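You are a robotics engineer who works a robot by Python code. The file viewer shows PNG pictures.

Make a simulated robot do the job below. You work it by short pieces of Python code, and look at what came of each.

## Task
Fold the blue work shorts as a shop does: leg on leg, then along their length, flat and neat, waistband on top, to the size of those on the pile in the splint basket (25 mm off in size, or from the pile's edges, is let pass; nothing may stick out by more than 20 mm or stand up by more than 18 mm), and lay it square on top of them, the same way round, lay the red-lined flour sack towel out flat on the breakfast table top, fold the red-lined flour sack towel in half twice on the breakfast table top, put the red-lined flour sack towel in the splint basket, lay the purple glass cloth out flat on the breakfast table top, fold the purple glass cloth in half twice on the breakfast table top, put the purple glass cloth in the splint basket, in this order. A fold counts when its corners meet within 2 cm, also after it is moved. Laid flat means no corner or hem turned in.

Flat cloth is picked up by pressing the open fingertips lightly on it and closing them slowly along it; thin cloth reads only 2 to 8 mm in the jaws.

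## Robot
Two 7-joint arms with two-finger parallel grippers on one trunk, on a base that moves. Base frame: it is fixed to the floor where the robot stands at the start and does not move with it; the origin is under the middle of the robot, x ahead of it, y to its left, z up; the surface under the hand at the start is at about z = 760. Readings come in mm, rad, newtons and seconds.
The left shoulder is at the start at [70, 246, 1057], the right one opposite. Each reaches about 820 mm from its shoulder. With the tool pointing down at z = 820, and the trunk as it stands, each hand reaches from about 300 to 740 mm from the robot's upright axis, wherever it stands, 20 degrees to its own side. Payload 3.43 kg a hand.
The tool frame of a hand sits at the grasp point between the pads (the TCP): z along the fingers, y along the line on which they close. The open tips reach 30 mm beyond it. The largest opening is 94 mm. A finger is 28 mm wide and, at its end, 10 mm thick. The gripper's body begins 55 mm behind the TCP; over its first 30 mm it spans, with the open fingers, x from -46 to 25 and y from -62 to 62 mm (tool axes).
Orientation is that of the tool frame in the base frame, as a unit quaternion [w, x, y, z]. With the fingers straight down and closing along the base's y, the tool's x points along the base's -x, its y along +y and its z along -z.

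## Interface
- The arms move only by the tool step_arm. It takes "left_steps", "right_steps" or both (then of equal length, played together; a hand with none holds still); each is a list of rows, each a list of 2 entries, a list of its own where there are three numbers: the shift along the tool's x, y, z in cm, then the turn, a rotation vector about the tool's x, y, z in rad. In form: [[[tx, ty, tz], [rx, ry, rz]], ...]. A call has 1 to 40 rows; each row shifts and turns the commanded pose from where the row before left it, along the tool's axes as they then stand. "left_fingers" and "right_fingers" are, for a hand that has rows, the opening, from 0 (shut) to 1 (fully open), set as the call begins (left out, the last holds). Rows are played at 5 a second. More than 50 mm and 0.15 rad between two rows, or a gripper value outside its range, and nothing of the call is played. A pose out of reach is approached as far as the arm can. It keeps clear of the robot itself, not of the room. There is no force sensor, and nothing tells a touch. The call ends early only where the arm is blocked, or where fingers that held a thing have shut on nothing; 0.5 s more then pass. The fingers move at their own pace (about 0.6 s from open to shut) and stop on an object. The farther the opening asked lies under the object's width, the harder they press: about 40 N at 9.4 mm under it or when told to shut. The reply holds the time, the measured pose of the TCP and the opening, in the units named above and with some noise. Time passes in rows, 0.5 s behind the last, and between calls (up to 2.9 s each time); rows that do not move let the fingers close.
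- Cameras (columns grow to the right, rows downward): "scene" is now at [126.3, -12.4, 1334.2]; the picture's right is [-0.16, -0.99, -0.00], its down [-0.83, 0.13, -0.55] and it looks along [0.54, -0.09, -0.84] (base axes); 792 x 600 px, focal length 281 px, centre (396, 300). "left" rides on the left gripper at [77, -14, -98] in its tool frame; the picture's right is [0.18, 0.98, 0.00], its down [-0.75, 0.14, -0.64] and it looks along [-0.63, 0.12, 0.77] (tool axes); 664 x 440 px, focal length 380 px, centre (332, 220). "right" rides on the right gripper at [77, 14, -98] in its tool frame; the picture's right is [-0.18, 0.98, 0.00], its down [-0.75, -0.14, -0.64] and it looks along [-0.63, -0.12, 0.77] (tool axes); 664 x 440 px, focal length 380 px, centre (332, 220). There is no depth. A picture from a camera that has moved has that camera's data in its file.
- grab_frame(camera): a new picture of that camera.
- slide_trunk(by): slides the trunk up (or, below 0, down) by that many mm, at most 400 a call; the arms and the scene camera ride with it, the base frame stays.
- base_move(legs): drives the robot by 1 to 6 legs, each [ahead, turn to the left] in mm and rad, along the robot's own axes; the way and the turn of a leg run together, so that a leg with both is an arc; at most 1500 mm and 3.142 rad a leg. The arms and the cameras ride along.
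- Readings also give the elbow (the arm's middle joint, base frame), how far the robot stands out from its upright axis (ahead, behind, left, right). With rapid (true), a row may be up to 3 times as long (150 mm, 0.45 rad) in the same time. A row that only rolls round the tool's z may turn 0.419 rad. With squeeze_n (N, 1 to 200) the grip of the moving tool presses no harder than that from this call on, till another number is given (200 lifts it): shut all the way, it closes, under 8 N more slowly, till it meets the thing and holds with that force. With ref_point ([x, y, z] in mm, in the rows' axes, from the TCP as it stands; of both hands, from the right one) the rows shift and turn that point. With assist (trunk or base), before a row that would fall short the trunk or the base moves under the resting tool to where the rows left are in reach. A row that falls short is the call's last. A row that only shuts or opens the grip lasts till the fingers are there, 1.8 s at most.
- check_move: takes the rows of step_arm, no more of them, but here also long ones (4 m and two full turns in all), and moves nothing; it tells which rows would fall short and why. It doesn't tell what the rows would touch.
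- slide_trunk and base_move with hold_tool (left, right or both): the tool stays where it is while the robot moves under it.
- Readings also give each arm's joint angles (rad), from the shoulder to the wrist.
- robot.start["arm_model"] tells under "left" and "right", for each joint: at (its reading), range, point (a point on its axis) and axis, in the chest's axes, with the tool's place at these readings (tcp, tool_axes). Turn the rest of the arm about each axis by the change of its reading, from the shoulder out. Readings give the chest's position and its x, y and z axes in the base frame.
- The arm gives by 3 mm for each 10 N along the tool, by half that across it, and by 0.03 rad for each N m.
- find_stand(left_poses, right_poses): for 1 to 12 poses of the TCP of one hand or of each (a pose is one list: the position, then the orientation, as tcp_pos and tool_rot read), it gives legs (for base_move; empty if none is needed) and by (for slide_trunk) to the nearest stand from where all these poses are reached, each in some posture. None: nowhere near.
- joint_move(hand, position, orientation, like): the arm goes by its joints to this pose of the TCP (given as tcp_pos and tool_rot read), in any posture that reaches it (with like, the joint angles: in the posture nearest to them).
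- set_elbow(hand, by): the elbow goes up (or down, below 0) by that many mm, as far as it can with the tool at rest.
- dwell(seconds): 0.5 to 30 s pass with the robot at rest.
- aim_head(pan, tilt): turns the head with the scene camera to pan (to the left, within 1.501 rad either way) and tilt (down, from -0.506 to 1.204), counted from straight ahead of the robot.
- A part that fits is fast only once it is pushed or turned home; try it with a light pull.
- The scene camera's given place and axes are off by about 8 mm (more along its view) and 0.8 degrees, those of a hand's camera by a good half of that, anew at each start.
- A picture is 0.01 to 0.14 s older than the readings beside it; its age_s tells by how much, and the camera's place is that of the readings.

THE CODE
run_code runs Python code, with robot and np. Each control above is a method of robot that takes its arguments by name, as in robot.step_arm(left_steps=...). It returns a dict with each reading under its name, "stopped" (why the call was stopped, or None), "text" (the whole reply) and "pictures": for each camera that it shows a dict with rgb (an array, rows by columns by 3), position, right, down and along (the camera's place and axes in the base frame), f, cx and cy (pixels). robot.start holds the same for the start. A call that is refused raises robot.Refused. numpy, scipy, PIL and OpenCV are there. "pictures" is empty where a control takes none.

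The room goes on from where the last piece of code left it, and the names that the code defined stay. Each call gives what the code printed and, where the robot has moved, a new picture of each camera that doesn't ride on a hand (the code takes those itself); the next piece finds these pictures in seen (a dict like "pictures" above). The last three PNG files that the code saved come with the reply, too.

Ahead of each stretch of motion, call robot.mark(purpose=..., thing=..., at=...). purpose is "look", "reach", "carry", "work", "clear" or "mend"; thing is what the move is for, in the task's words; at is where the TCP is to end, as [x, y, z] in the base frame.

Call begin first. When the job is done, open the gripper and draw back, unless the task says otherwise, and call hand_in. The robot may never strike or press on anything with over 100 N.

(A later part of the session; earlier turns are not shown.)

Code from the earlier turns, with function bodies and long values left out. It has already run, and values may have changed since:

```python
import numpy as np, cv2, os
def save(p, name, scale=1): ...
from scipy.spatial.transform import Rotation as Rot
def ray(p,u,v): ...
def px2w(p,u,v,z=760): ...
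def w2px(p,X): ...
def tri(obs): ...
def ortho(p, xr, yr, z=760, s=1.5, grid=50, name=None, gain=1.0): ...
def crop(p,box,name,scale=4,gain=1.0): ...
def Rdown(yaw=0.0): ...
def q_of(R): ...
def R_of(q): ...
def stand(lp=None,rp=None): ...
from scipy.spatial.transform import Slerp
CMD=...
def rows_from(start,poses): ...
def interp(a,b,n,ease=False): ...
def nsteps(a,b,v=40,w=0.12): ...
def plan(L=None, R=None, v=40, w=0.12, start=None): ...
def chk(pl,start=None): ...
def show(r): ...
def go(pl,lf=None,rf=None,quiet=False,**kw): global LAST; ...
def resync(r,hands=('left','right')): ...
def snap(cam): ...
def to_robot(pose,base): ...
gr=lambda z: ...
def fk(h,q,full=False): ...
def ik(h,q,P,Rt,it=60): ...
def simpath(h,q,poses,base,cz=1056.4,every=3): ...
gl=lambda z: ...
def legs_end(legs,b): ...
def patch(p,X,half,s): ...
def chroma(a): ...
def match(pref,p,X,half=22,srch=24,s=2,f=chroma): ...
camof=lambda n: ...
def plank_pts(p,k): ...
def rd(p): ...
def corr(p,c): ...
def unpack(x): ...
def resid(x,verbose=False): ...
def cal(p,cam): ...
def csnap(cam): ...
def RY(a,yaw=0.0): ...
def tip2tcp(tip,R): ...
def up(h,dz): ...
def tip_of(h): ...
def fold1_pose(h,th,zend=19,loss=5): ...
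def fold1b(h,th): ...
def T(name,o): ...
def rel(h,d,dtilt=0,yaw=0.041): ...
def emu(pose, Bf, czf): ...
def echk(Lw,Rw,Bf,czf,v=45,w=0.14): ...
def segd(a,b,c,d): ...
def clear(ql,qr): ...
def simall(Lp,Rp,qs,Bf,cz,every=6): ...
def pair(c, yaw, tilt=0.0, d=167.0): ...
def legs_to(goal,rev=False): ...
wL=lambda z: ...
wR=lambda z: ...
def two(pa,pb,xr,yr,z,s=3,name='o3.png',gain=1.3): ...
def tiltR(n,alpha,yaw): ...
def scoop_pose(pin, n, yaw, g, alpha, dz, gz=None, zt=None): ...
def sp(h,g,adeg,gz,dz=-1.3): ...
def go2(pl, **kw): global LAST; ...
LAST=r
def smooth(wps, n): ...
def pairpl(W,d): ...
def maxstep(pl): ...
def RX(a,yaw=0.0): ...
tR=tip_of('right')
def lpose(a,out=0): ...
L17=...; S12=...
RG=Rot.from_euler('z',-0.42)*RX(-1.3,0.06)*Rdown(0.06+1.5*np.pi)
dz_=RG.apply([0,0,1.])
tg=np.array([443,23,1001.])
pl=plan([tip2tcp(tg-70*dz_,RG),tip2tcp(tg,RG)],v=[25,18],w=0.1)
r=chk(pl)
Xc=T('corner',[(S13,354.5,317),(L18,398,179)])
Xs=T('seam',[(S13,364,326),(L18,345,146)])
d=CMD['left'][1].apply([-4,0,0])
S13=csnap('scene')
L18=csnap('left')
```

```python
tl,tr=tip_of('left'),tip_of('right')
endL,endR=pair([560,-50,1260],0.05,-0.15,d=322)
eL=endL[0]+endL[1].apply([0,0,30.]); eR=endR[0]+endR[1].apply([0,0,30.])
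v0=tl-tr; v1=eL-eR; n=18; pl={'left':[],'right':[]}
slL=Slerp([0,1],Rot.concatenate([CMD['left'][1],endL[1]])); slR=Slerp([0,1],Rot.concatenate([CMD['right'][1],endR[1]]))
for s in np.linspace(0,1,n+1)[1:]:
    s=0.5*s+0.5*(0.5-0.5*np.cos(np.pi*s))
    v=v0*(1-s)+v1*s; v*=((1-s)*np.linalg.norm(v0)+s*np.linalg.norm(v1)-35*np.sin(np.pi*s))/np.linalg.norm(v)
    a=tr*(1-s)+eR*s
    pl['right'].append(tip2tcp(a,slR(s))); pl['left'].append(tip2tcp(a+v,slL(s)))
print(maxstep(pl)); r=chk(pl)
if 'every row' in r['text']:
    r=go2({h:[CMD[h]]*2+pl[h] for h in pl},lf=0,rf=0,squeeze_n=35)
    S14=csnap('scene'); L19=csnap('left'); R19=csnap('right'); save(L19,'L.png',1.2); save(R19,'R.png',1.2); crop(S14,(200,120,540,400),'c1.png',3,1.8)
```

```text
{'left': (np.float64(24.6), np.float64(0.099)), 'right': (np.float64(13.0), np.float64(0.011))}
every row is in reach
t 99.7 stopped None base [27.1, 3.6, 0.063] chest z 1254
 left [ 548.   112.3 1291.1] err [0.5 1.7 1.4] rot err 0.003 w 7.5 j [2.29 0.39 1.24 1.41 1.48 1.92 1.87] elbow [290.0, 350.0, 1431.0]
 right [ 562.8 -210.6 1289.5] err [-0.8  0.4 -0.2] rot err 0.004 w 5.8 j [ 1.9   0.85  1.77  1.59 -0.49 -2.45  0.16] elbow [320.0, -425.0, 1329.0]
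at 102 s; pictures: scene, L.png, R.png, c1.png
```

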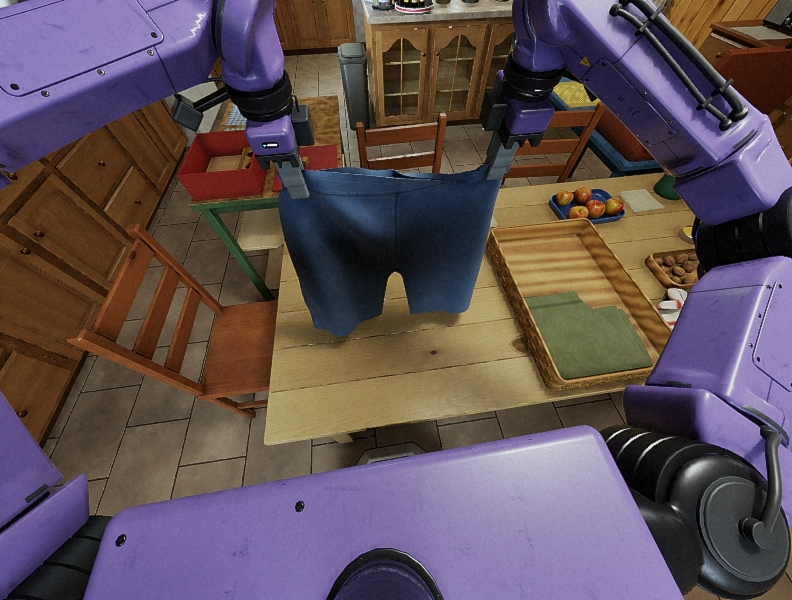

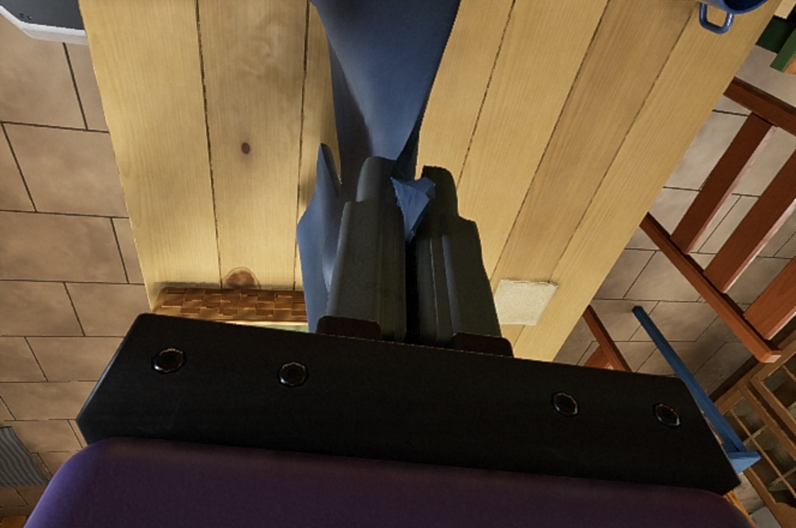

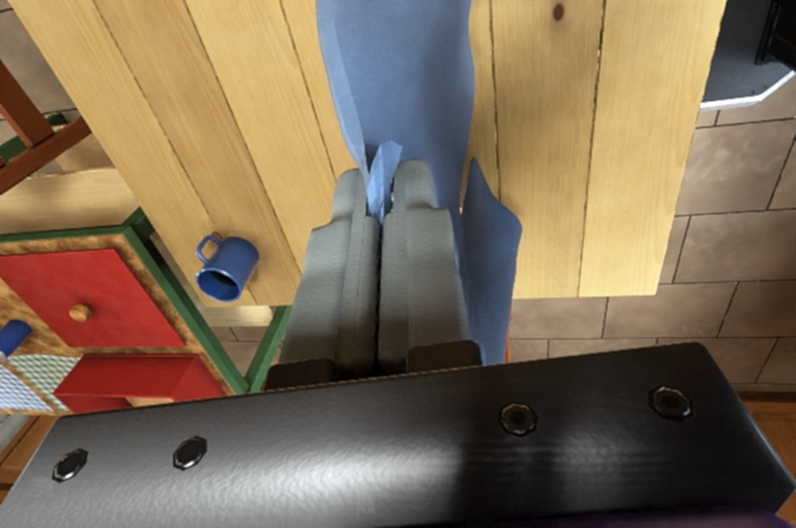

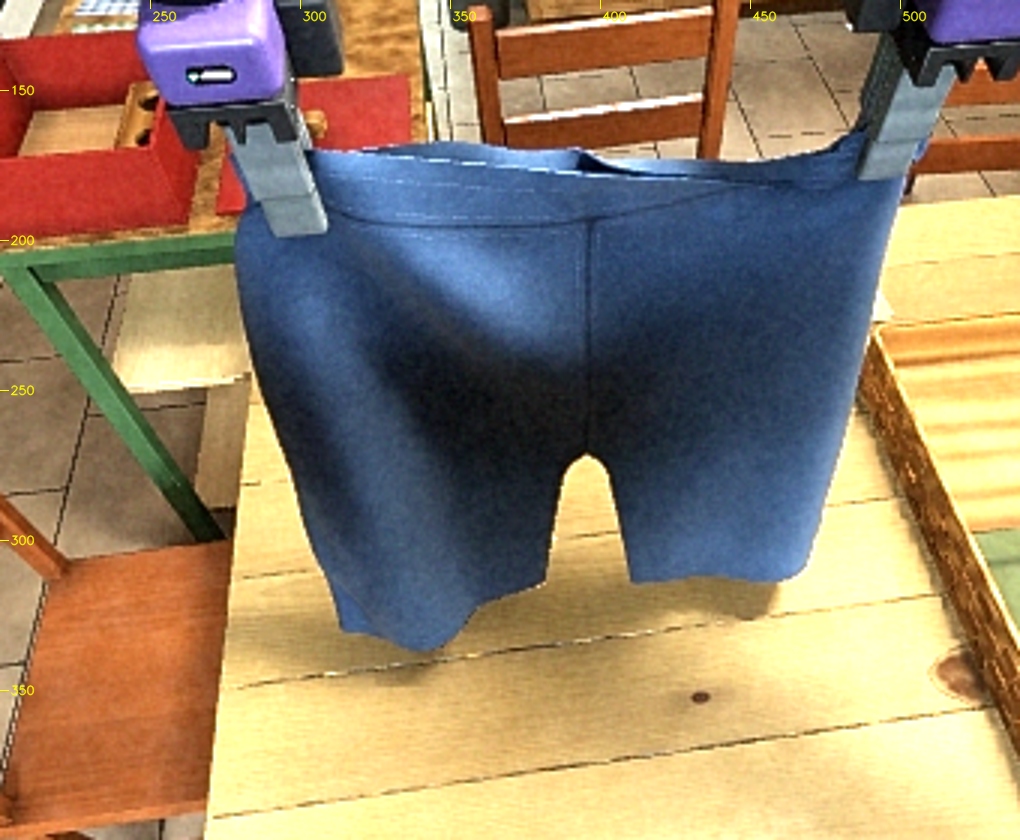

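```python
c0=(tip_of('left')+tip_of('right'))/2
W=smooth([[*c0,0.05,-0.15,0],[700,-44,1258,0.05,-0.45,0.03],[765,-41,1215,0.05,-0.6,0.05],[720,-43,1140,0.05,-0.55,0.05],[560,-51,965,0.05,-0.4,0.05],[400,-59,820,0.045,-0.35,0.05],[320,-63,782,0.04,-0.4,0.05],[268,-65,776,0.04,-0.45,0.05]],38)
ps=[pair(w[:3],w[3],w[4],d=322+w[5]*240) for w in W]
pl={'left':[p[0] for p in ps],'right':[p[1] for p in ps]}
print(maxstep(pl)); r=chk(pl)
```

```text
{'left': (np.float64(34.2), np.float64(0.052)), 'right': (np.float64(34.2), np.float64(0.052))}
every row is in reach
at 104 s; pictures: scene
```

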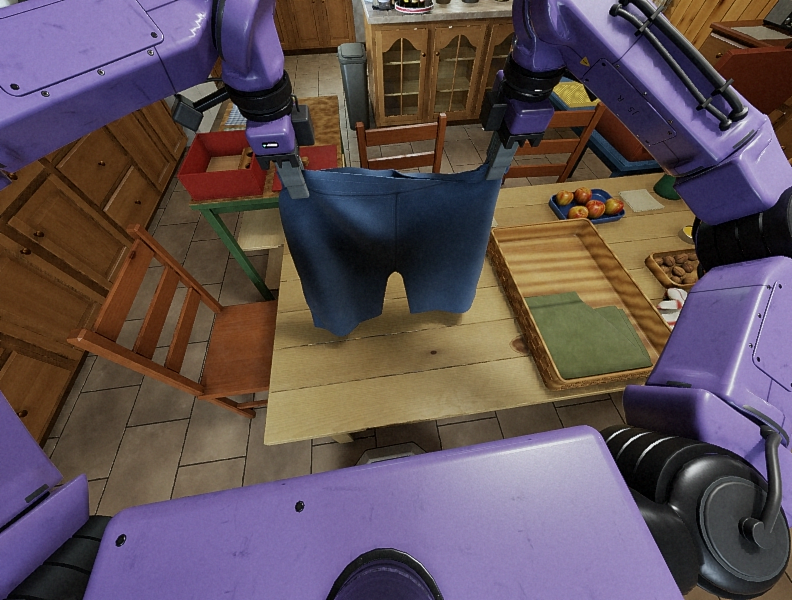

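```python
robot.mark(purpose='mend',thing='blue work shorts',at=list(map(float,pl['right'][-1][0])))
r=go2(pl)
S15=csnap('scene'); L20=csnap('left'); R20=csnap('right'); save(L20,'L.png',1.2); save(R20,'R.png',1.2)
ortho(S15,(180,850),(-480,380),z=762,name='o1.png',s=1.6,gain=1.4)
```

```text
t 114.1 stopped None base [27.1, 3.6, 0.063] chest z 1256
 left [248.6 102.  804.7] err [0.3 0.7 1.7] rot err 0.009 w 7.5 j [ 0.64  0.69  1.23  2.23 -0.61  1.82  2.81] elbow [206.0, 423.0, 1056.0]
 right [ 261.1 -229.3  803.5] err [-0.5  3.1  0.5] rot err 0.004 w 5.1 j [ 1.57 -0.15 -0.03  2.38 -0.39  1.49 -1.85] elbow [393.0, -180.0, 1227.0]
at 114 s; pictures: scene, L.png, R.png, o1.png
```

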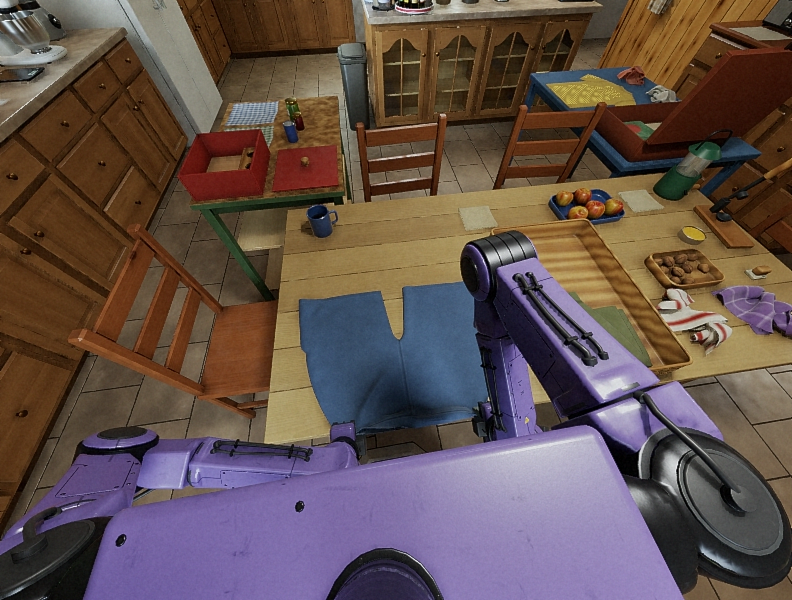

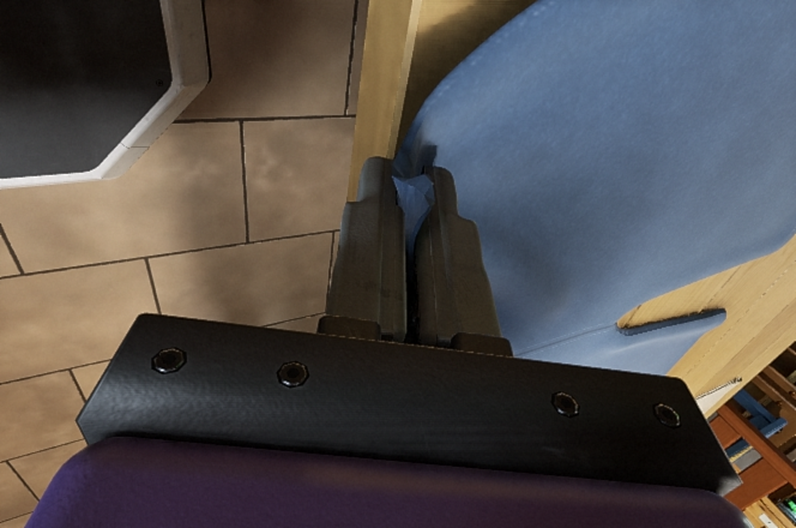

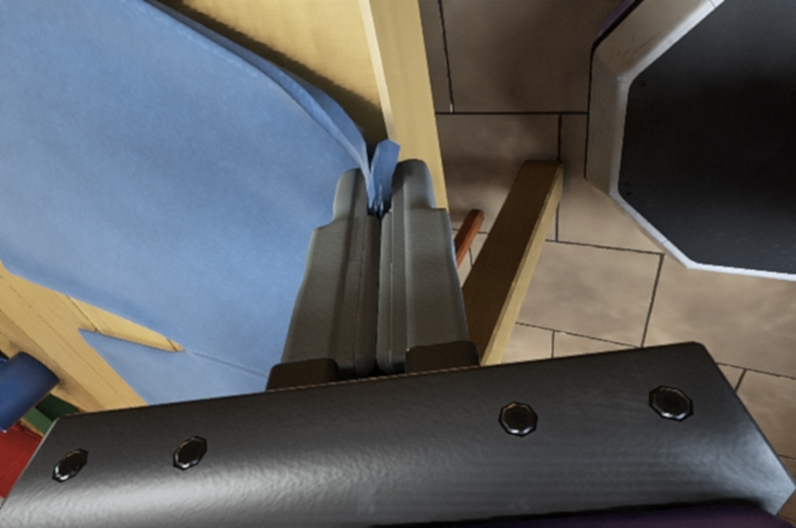

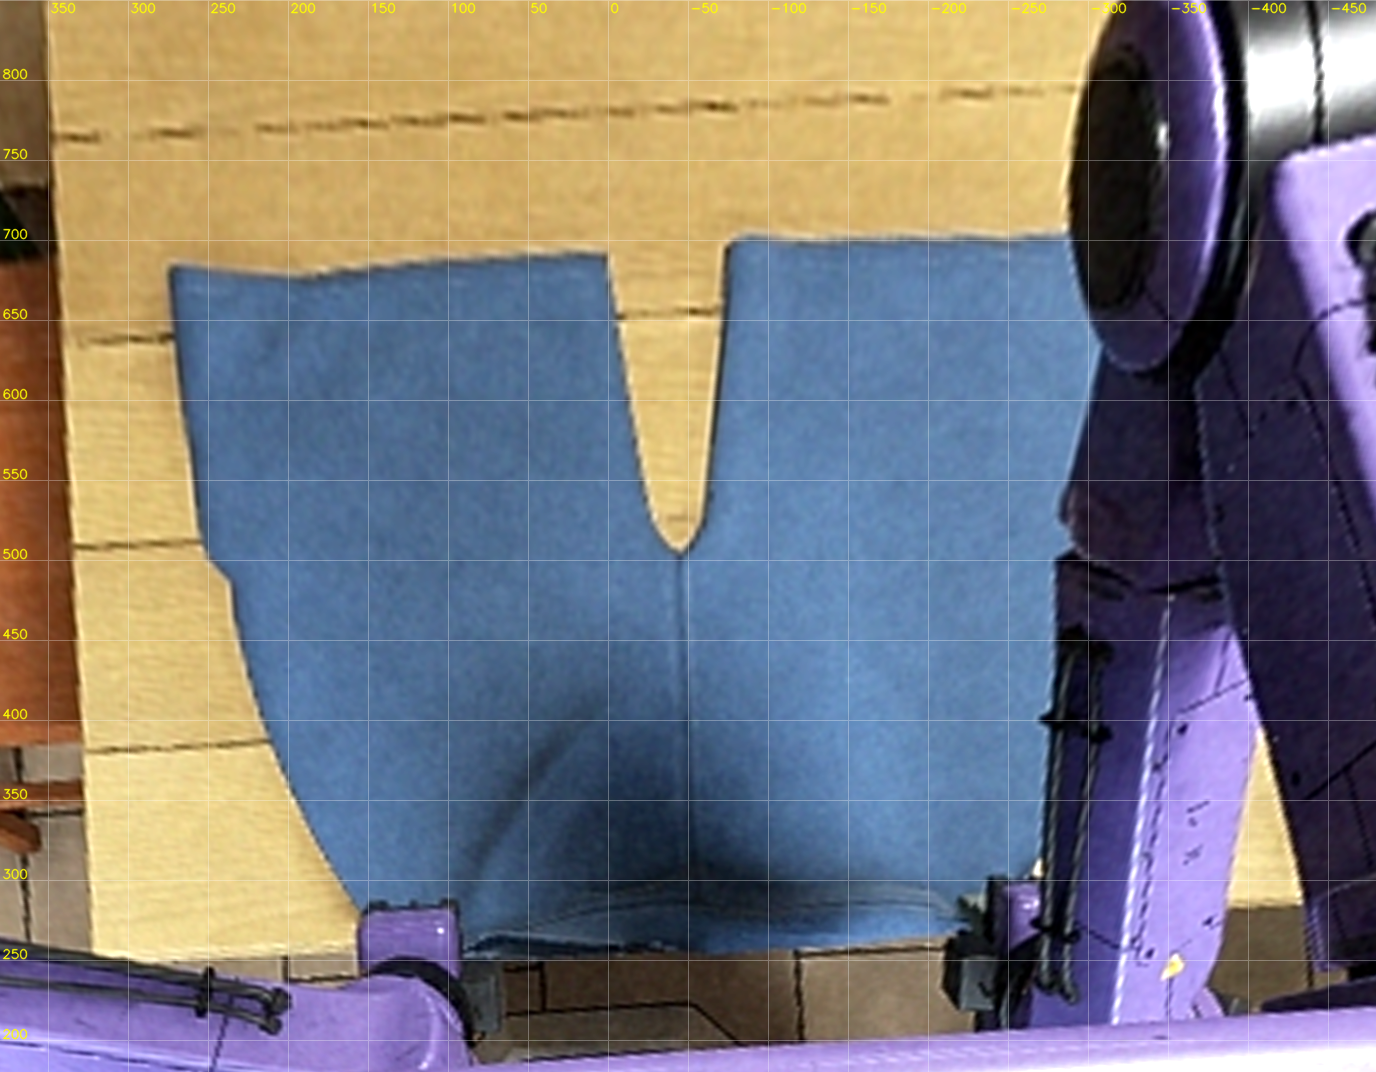

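```python
def fold2_pose(h,th,G,ax,yawc,zend=19,loss=5,tiltend=0.75):
    # fold about the line through ax with direction yawc (near +x); the +y side goes over to -y
    a=np.array([np.cos(yawc),np.sin(yawc),0]); n=np.array([-np.sin(yawc),np.cos(yawc),0]); f=G[h]; u=th/np.pi
    rho=(f['r']-loss*u)*(1-0.11*np.sin(2*th)**2)*(1-0.02*np.sin(th)**2)
    tip=ax+f['s']*a+n*rho*np.cos(th); tip[2]=762+rho*np.sin(th)+3*(1-u)+zend*max(0,2*u-1)**2
    yaw=f['y0']*(1-u)+f['y1']*u
    return tip2tcp(tip,RX(f.get('t0',-0.1)*(1-u)+tiltend*u,yawc)*Rdown(yaw))
AX=np.array([503,-46,762.]); G2={'left':dict(s=-200,r=185,y0=np.pi+0.3,y1=np.pi-0.2),'right':dict(s=165,r=276,y0=0.12,y1=-0.05)}
print(fold2_pose('left',np.pi,G2,AX,0.035)[1].apply([0,0,1]))
ths=np.linspace(0,np.pi,19)
PP={h:[fold2_pose(h,t,G2,AX,0.035) for t in ths] for h in G2}
WR={h:np.array([p-190*R.apply([0,0,1.]) for p,R in PP[h]]) for h in G2}
def margin(B,cz,idx):
    c,s=np.cos(B[2]),np.sin(B[2]); m=1e9
    for h,sy in (('left',246),('right',-246)):
        d=WR[h][idx]-[B[0],B[1],cz]; w=np.stack([c*d[:,0]+s*d[:,1],-s*d[:,0]+c*d[:,1],d[:,2]],1)
        D=np.linalg.norm(w-[70,sy,0],axis=1)
        cross=(w[:,1]*np.sign(sy))
        m=min(m,(612-D).min(),(D-270).min(),(w[:,0]-215-np.clip(-cross,0,None)*0.35).min())
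    return m
best=[]
for hd in np.arange(0.5,1.6,0.1):
  for bx in range(40,221,20):
    for by in range(-420,-60,20):
      if np.hypot(bx-331,by-186)<320: continue
      for k in (7,8,9,10):
        for cz in (1057,1130):
          m1=margin((bx,by,hd),cz,slice(0,k+1))
          if m1<0: continue
          for D in (200,260,320,380):
            m2=margin((bx-D*np.cos(hd),by-D*np.sin(hd),hd),cz,slice(k,19))
            best.append((min(m1,m2),round(hd,1),bx,by,k,cz,D))
best.sort(reverse=True)
for hd in (0.7,0.8,0.9,1.0,1.1,1.2,1.3,1.4,1.5):
    b=[x for x in best if x[1]==hd][:1]; print(b)
```

```text
[-0.02385249  0.6812213  -0.73168887]
[]
[]
[]
[(np.float64(-84.71796643792554), np.float64(1.0), 160, -220, 7, 1057, 260)]
[(np.float64(-67.64516729425742), np.float64(1.1), 200, -260, 7, 1057, 260)]
[(np.float64(-50.30489865742095), np.float64(1.2), 220, -260, 7, 1130, 320)]
[(np.float64(-15.366510579102396), np.float64(1.3), 220, -300, 8, 1130, 320)]
[(np.float64(-4.073225637059522), np.float64(1.4), 220, -320, 8, 1130, 320)]
[(np.float64(7.87284188860292), np.float64(1.5), 220, -340, 8, 1130, 320)]
at 114 s; pictures: none, as the robot has not moved
```

```python
def stand2(lp=None,rp=None):
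    kw={}
    if lp: kw['left_poses']=lp
    if rp: kw['right_poses']=rp
    r=robot.find_stand(**kw)
    if r.get('legs') is None: return None
    return (legs_end(r['legs'],LAST['robot x, y, heading']) if len(r['legs']) else 'here', r['by'])
for x0 in (100,150,200,250,300,350):
    for y0 in (-350,-450):
        # poses far out to both sides and ahead of a robot at (x0,y0) that faces +y
        lp=[[x0-246-520,y0+200,1000]+q_of(Rdown(np.pi/2+1.5)),[x0-246,y0+600,900]+q_of(Rdown(np.pi/2+1.5))]
        rp=[[x0+246+520,y0+200,1000]+q_of(Rdown(np.pi/2)),[x0+246,y0+600,900]+q_of(Rdown(np.pi/2))]
        print(x0,y0,stand2(lp,rp))
```

```text
100 -350 (array([ 115.918, -216.344,    1.633]), 0.0)
100 -450 (array([ 120.775, -291.069,    1.634]), 0.0)
150 -350 (array([ 115.918, -216.344,    1.633]), 0.0)
150 -450 (array([ 120.775, -291.069,    1.634]), 0.0)
200 -350 (array([ 186.278, -136.574,    1.111]), 0.0)
200 -450 None
250 -350 (array([ 186.278, -136.574,    1.111]), 0.0)
250 -450 None
300 -350 None
300 -450 None
350 -350 None
350 -450 None
at 114 s; pictures: scene
```

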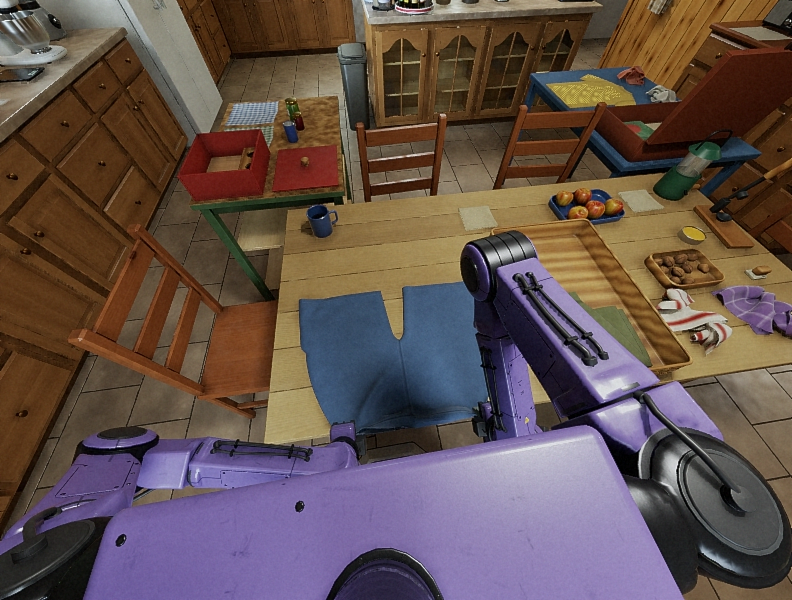

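```python
wl=[rel('left',[-2,0,2]),rel('left',[-14,0,10],0.04),rel('left',[-26,0,40],0.2),rel('left',[-10,15,100],0.45)]
wr=[rel('right',[-2,0,2]),rel('right',[-14,0,10],0.04),rel('right',[-26,0,40],0.2),rel('right',[-10,-15,100],0.45)]
pl=plan(wl,wr,v=22); pl={h:[CMD[h]]+pl[h] for h in pl}
r=chk(pl)
if 'every row' in r['text']:
    robot.mark(purpose='clear',thing='blue work shorts',at=list(map(float,wr[-1][0])))
    go2(pl,lf=0.42,rf=0.42)
    S16=csnap('scene'); L21=csnap('left'); R21=csnap('right'); save(L21,'L.png',1.2); save(R21,'R.png',1.2)
    ortho(S16,(180,850),(-480,380),z=762,name='o1.png',s=1.6,gain=1.4)
```

```text
right hand would fall short: row 5, 6, 7, 8, 9 (row 5: joint 4 at its end (1 is at the shoulder); short by 14.0 mm and 0.07 rad; the last pose is in reach with the trunk moved by -400.0 mm; with assist the robot looks for a place from which the rows are in reach)
at 114 s; pictures: scene
```

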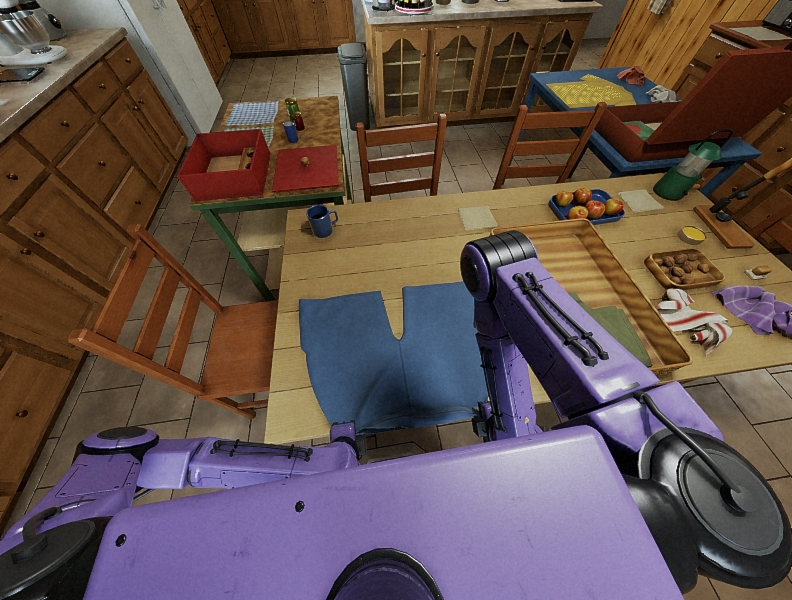

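```python
wl=[rel('left',[-2,0,2]),rel('left',[-14,0,5],0.1),rel('left',[-32,0,14],0.3),rel('left',[-10,5,65],0.52),rel('left',[90,15,140],0.45)]
wr=[rel('right',[-2,0,2]),rel('right',[-14,0,5],0.1),rel('right',[-32,0,14],0.3),rel('right',[-10,-5,65],0.52),rel('right',[90,-15,140],0.45)]
pl=plan(wl,wr,v=[20,20,20,25,40]); pl={h:[CMD[h]]+pl[h] for h in pl}
r=chk(pl)
if 'every row' in r['text']:
    robot.mark(purpose='clear',thing='blue work shorts',at=list(map(float,wr[-1][0])))
    go2(pl,lf=0.42,rf=0.42)
    S16=csnap('scene'); L21=csnap('left'); R21=csnap('right'); save(L21,'L.png',1.2); save(R21,'R.png',1.2)
    ortho(S16,(180,850),(-480,380),z=762,name='o1.png',s=1.6,gain=1.4)
```

```text
every row is in reach
t 117.2 stopped None base [27.1, 3.6, 0.063] chest z 1254
 left [350.4 118.3 947.9] err [-0.9  1.4  1.9] rot err 0.010 w 39.4 j [1.   0.76 1.71 2.26 0.44 1.98 2.34] elbow [264.0, 444.0, 1134.0]
 right [ 362.9 -246.5  946.7] err [-1.8  0.4  0.7] rot err 0.008 w 39.1 j [ 2.5   0.07 -0.07  2.42 -0.09 -0.1  -1.52] elbow [307.0, -250.0, 1468.0]
at 117 s; pictures: scene, L.png, R.png, o1.png
```

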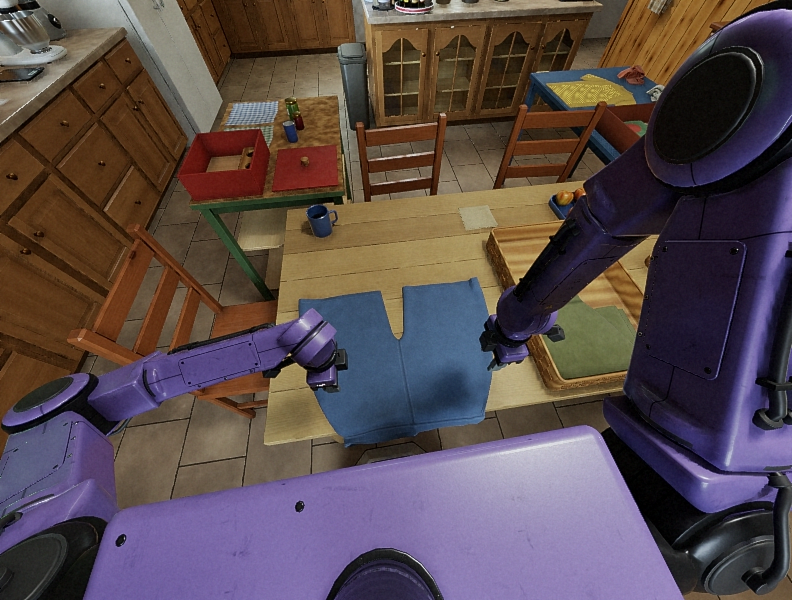

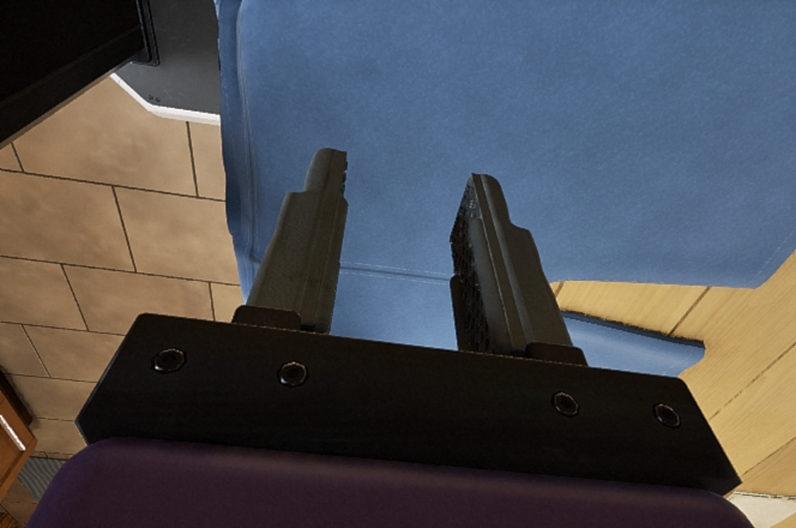

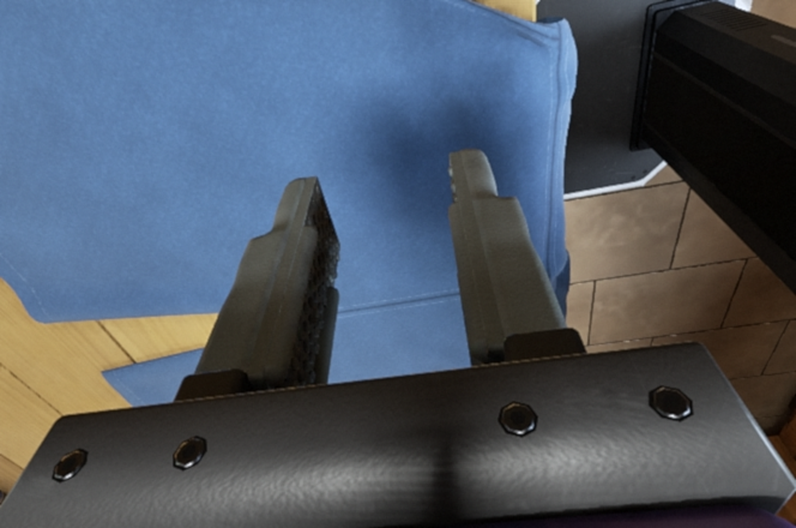

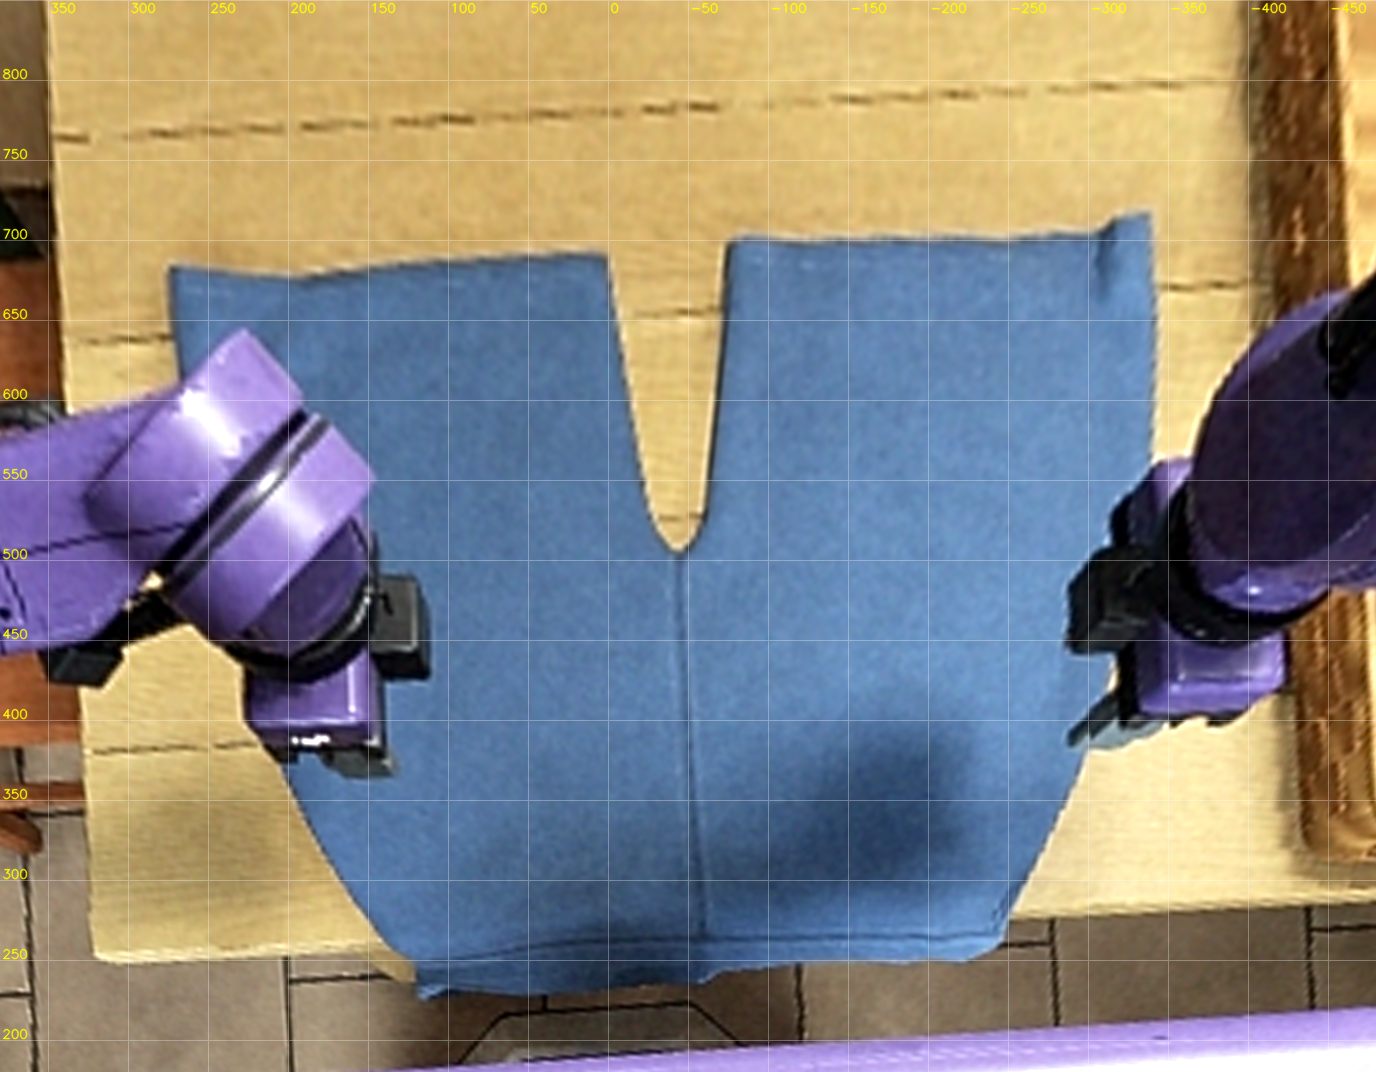

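```python
crop(R21,(480,0,664,260),'c1.png',4,3.0); crop(L21,(0,0,200,140),'c2.png',4,3.0)
b=LAST['robot x, y, heading']
def rf(X): return np.round(to_robot((X,Rot.identity()),b)[0])
for z in (200,250,300):
    print(z,'R front-left',rf(px2w(R21,526,124,z)),'front-right',rf(px2w(R21,540,5,z)),'L',rf(px2w(L21,131,52,z)), 'base top corners',rf(px2w(R21,538,152,z)),rf(px2w(L21,127,90,z)))
```

```text
200 R front-left [-71. 148. 200.] front-right [ -69. -109.  200.] L [ -75. -138.  200.] base top corners [-109.  234.  200.] [ -99. -225.  200.]
250 R front-left [-49. 118. 250.] front-right [ -47. -123.  250.] L [ -52. -119.  250.] base top corners [-85. 199. 250.] [ -75. -201.  250.]
300 R front-left [-26.  89. 300.] front-right [ -25. -137.  300.] L [ -29. -101.  300.] base top corners [-60. 164. 300.] [ -50. -178.  300.]
at 117 s; pictures: c1.png, c2.png
```

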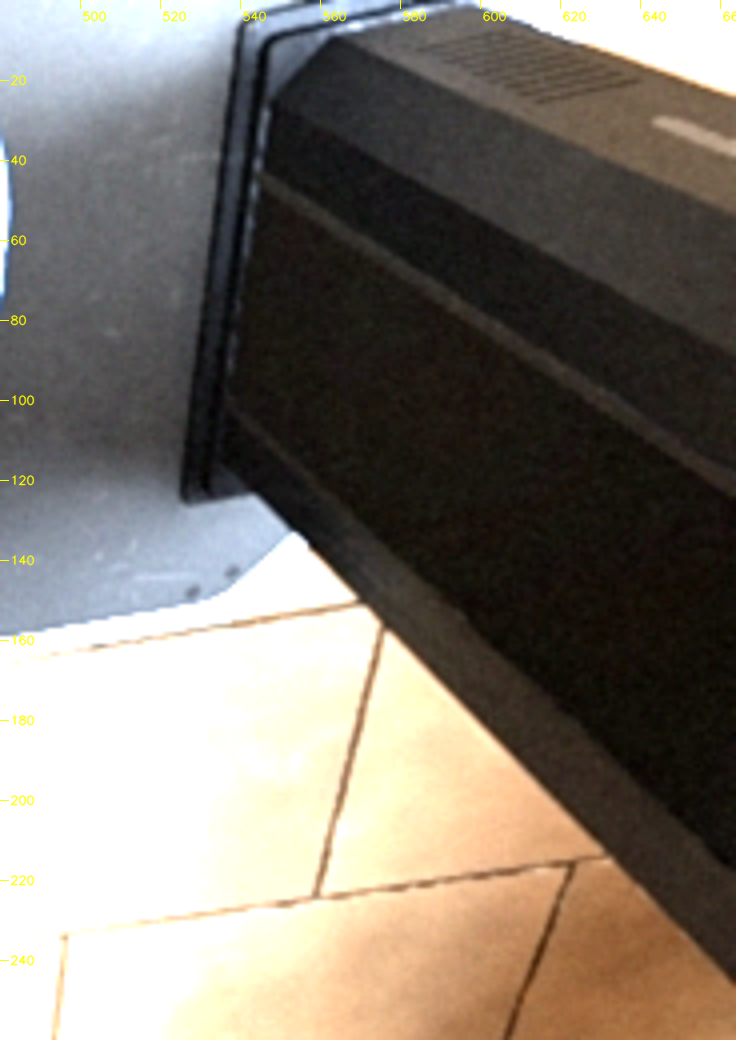

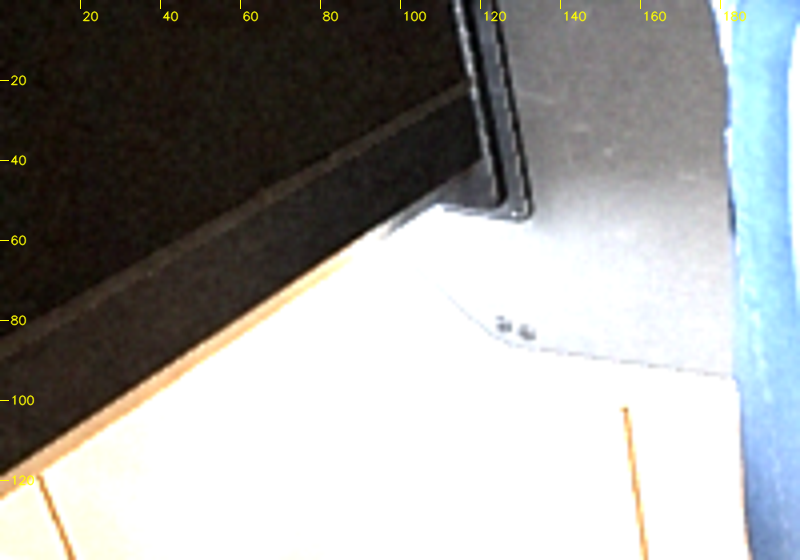

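```python
AX=np.array([505,-44,762.]); YC=0.055
G2={'left':dict(s=-197,r=180,y0=np.pi+0.33,y1=np.pi-0.22,t0=-0.1,tm=0.05,t1=0.55),'right':dict(s=168,r=276,y0=0.15,y1=-0.05,t0=-0.1,tm=0.3,t1=0.7)}
def fold2_pose(h,th,G=None,ax=None,yawc=None,zend=16,loss=5):
    G=G or G2; ax=AX if ax is None else ax; yawc=YC if yawc is None else yawc
    a=np.array([np.cos(yawc),np.sin(yawc),0]); n=np.array([-np.sin(yawc),np.cos(yawc),0]); f=G[h]; u=th/np.pi
    rho=(f['r']-loss*u)*(1-0.11*np.sin(2*th)**2)*(1-0.03*np.sin(th)**2)
    tip=ax+f['s']*a+n*rho*np.cos(th); tip[2]=762+rho*np.sin(th)+3*(1-u)+zend*max(0,2*u-1)**2
    yaw=f['y0']*(1-u)+f['y1']*u
    return tip2tcp(tip,RX(np.interp(u,[0,0.5,1],[f['t0'],f['tm'],f['t1']]),yawc)*Rdown(yaw))
def echk_seq(seq,hands=('left','right')):
    # seq: list of (dict of poses, base, chest z); long rows
    pl={h:[emu(s[0][h],s[1],s[2]) for s in seq] for h in hands}
    r=robot.check_move(**{h+'_steps':rows_from(CMD[h],pl[h]) for h in pl}); return r['text']
def foldseq(Bs,D,cz,thp):
    Be=(Bs[0]-D*np.cos(Bs[2]),Bs[1]-D*np.sin(Bs[2]),Bs[2])
    P=lambda t,dz=0:{h:(fold2_pose(h,t)[0]+[0,0,dz],fold2_pose(h,t)[1]) for h in G2}
    return [(P(0,70),Bs,cz),(P(0),Bs,cz)]+[(P(t),Bs,cz) for t in np.linspace(0,thp,5)[1:]]+[(P(thp),Be,cz)]+[(P(t),Be,cz) for t in np.linspace(thp,np.pi,5)[1:]]
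for Bs,D,cz,thp in (((165,-290,1.3),260,1110,1.57),((165,-290,1.3),240,1110,1.57),((175,-300,1.35),260,1110,1.6),((165,-270,1.2),260,1110,1.55),((165,-290,1.3),260,1150,1.57)):
    print(Bs,D,cz,thp,echk_seq(foldseq(Bs,D,cz,thp))[:500])
```

```text
(165, -290, 1.3) 260 1110 1.57 every row is in reach
(165, -290, 1.3) 240 1110 1.57 every row is in reach
(175, -300, 1.35) 260 1110 1.6 every row is in reach
(165, -270, 1.2) 260 1110 1.55 every row is in reach
(165, -290, 1.3) 260 1150 1.57 every row is in reach
at 117 s; pictures: scene
```

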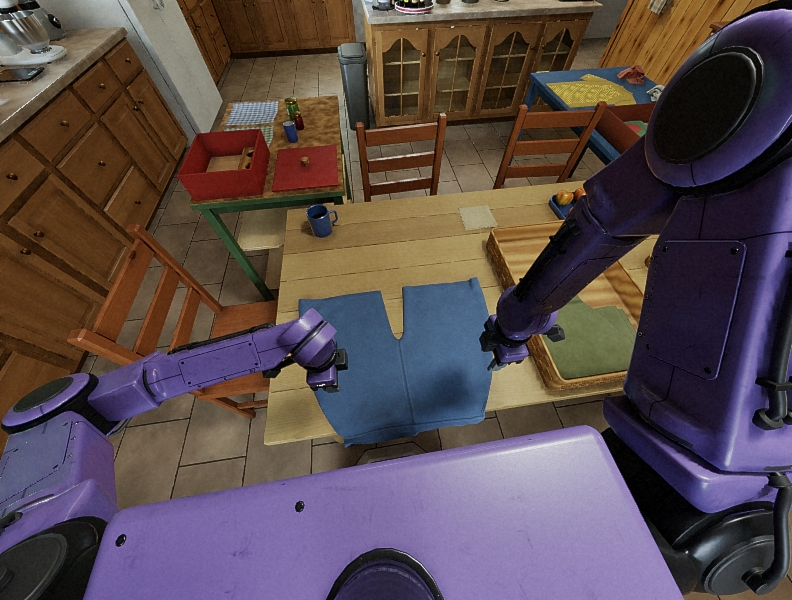

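```python
robot.mark(purpose='reach',thing='blue work shorts',at=[660,255,792])
lg=legs_to((165,-285,1.27)); print(lg)
r=robot.base_move(legs=lg); LAST=r; resync(r); show(r)
hv={'left':tip2tcp([295,145,964],Rdown(np.pi+0.33)),'right':tip2tcp([660,255,964],Rdown(0.12))}
pl=plan([hv['left']],[hv['right']],v=45,w=0.14); print(len(pl['left'])); r=chk(pl)
if 'every row' in r['text']:
    go2(pl,lf=50/94,rf=50/94)
    r=robot.slide_trunk(by=-144); LAST=r; resync(r); show(r)
    S17=csnap('scene'); L22=csnap('left'); R22=csnap('right'); save(L22,'L.png',1.2); save(R22,'R.png',1.2)
    ortho(S17,(180,850),(-480,380),z=762,name='o1.png',s=1.6,gain=1.4)
```

```text
[[0.0, -1.1880464009740785], [319.85366966786546, 0.0], [0.0, 2.3950464009740786]]
t 128.3 stopped None base [164.9, -288.3, 1.261] chest z 1254
 left [175.1  62.1 948.3] err [0. 0. 0.] rot err 0.000 w 39.4 j [1.   0.76 1.71 2.26 0.44 1.98 2.34] elbow [-159.0, 99.0, 1135.0]
 right [519.8 -58.1 946.9] err [0. 0. 0.] rot err 0.000 w 39.1 j [ 2.5   0.07 -0.07  2.42 -0.09 -0.1  -1.51] elbow [503.0, -111.0, 1468.0]
20
every row is in reach
t 132.9 stopped None base [164.9, -288.3, 1.261] chest z 1254
 left [296.  145.3 994.1] err [1.  0.3 0.1] rot err 0.007 w 49.6 j [ 1.53  0.36  1.42  1.72  0.99  1.7  -0.09] elbow [-35.0, 149.0, 1237.0]
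 right [660.3 254.7 994. ] err [ 0.3 -0.3  0. ] rot err 0.006 w 50.0 j [ 1.83 -0.08 -0.46  0.77  0.89 -1.35  1.24] elbow [499.0, -15.0, 1301.0]
t 135.6 stopped None base [164.9, -288.3, 1.261] chest z 1109
 left [295.4 145.4 851.3] err [0. 0. 0.] rot err 0.000 w 49.6 j [ 1.52  0.37  1.44  1.72  0.98  1.72 -0.1 ] elbow [-36.0, 149.0, 1092.0]
 right [660.2 254.6 850.3] err [0. 0. 0.] rot err 0.000 w 50.0 j [ 1.82 -0.09 -0.48  0.78  0.92 -1.35  1.24] elbow [496.0, -14.0, 1156.0]
at 136 s; pictures: scene, L.png, R.png, o1.png
```

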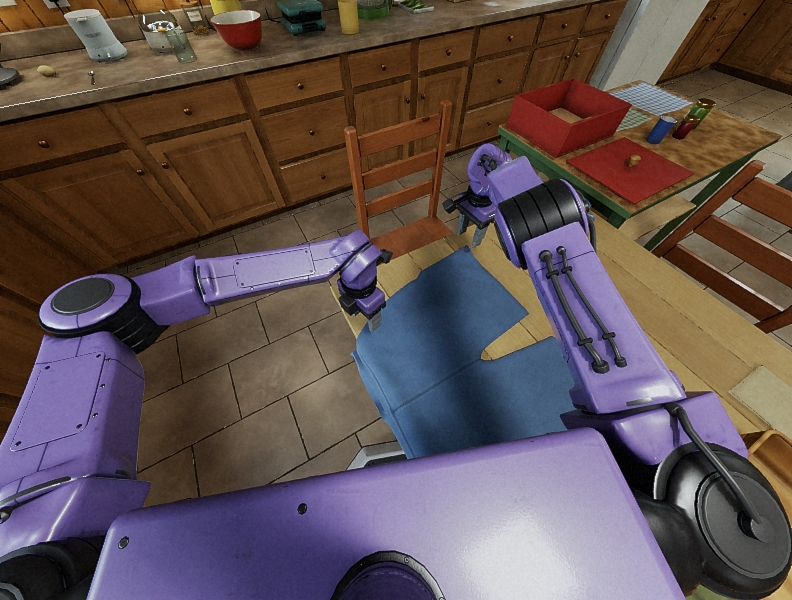

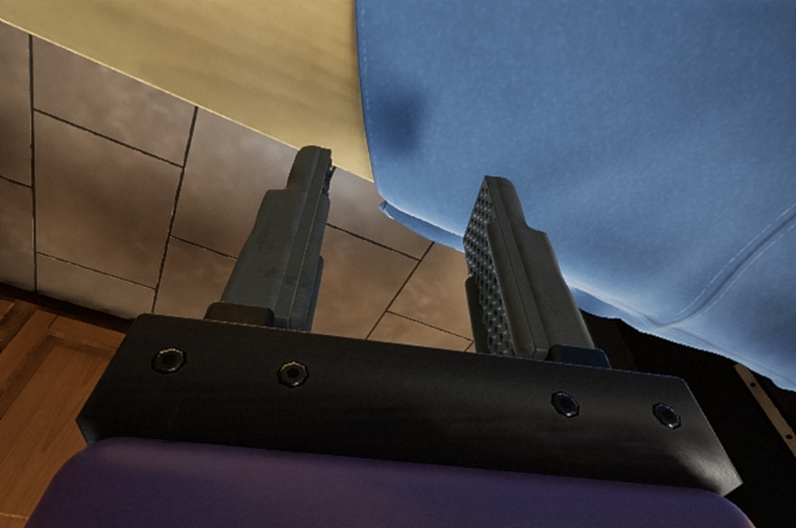

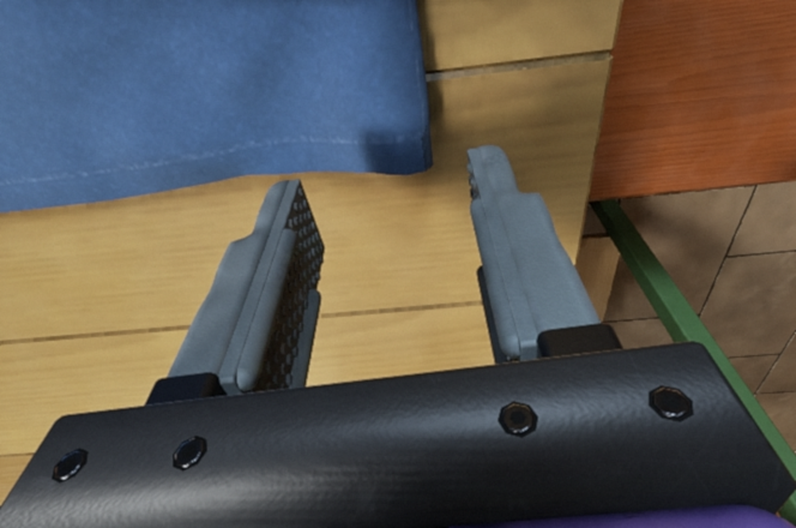

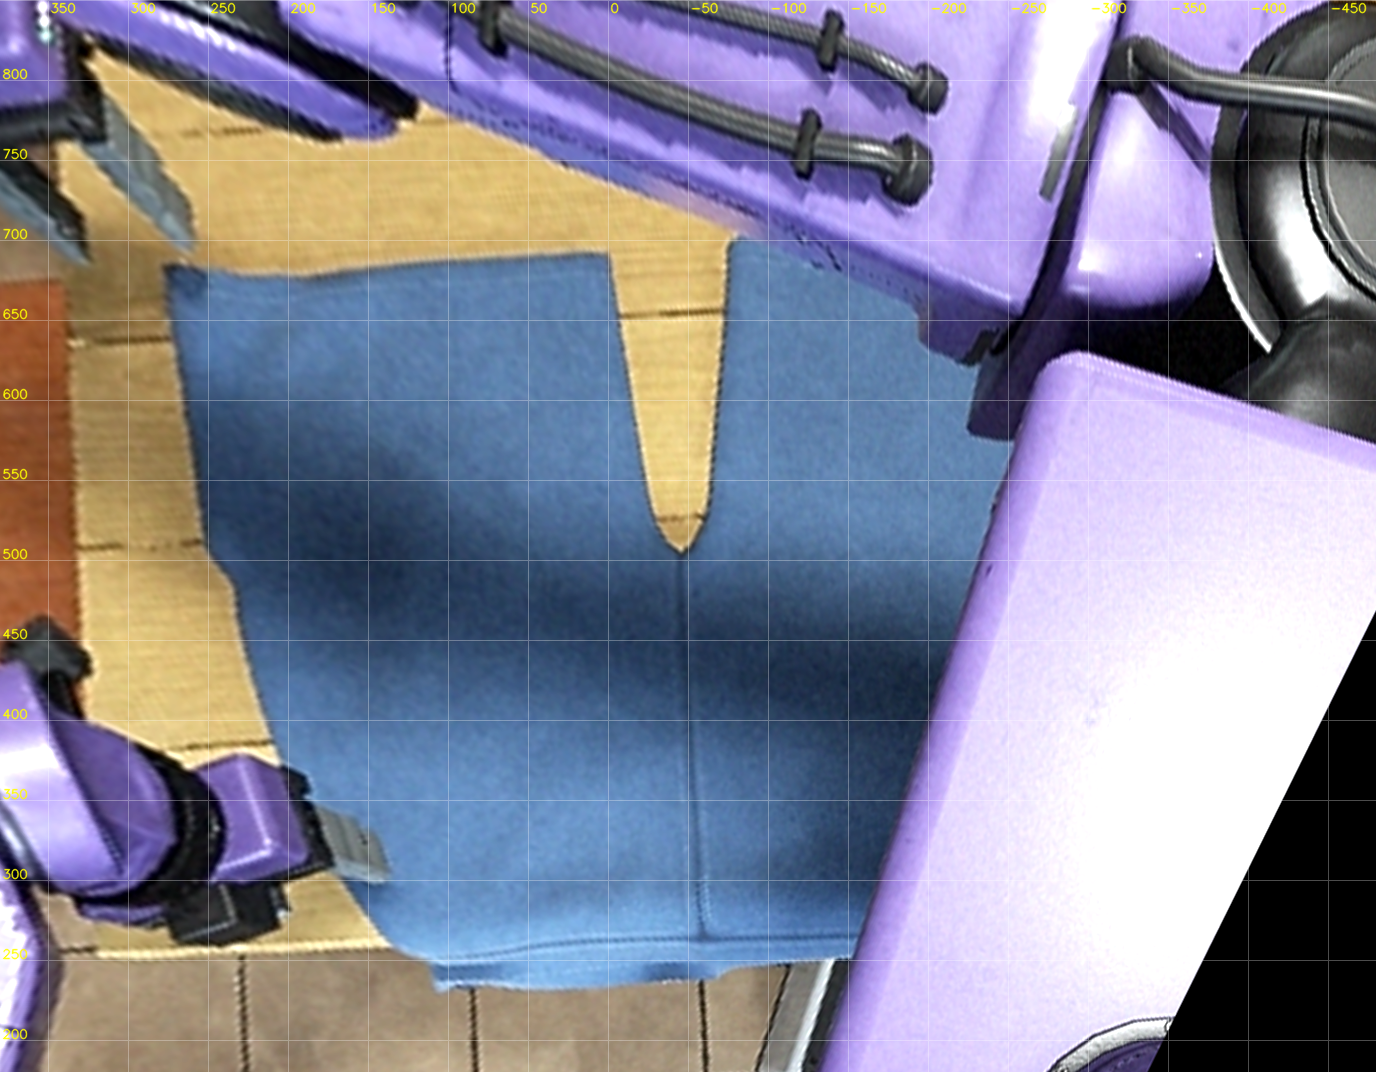

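```python
ortho(L22,(220,400),(60,240),z=762,name='o1.png',s=4,grid=25,gain=1.2); ortho(R22,(560,740),(160,350),z=762,name='o2.png',s=4,grid=25,gain=1.2)
```

```text
at 136 s; pictures: o1.png, o2.png
```

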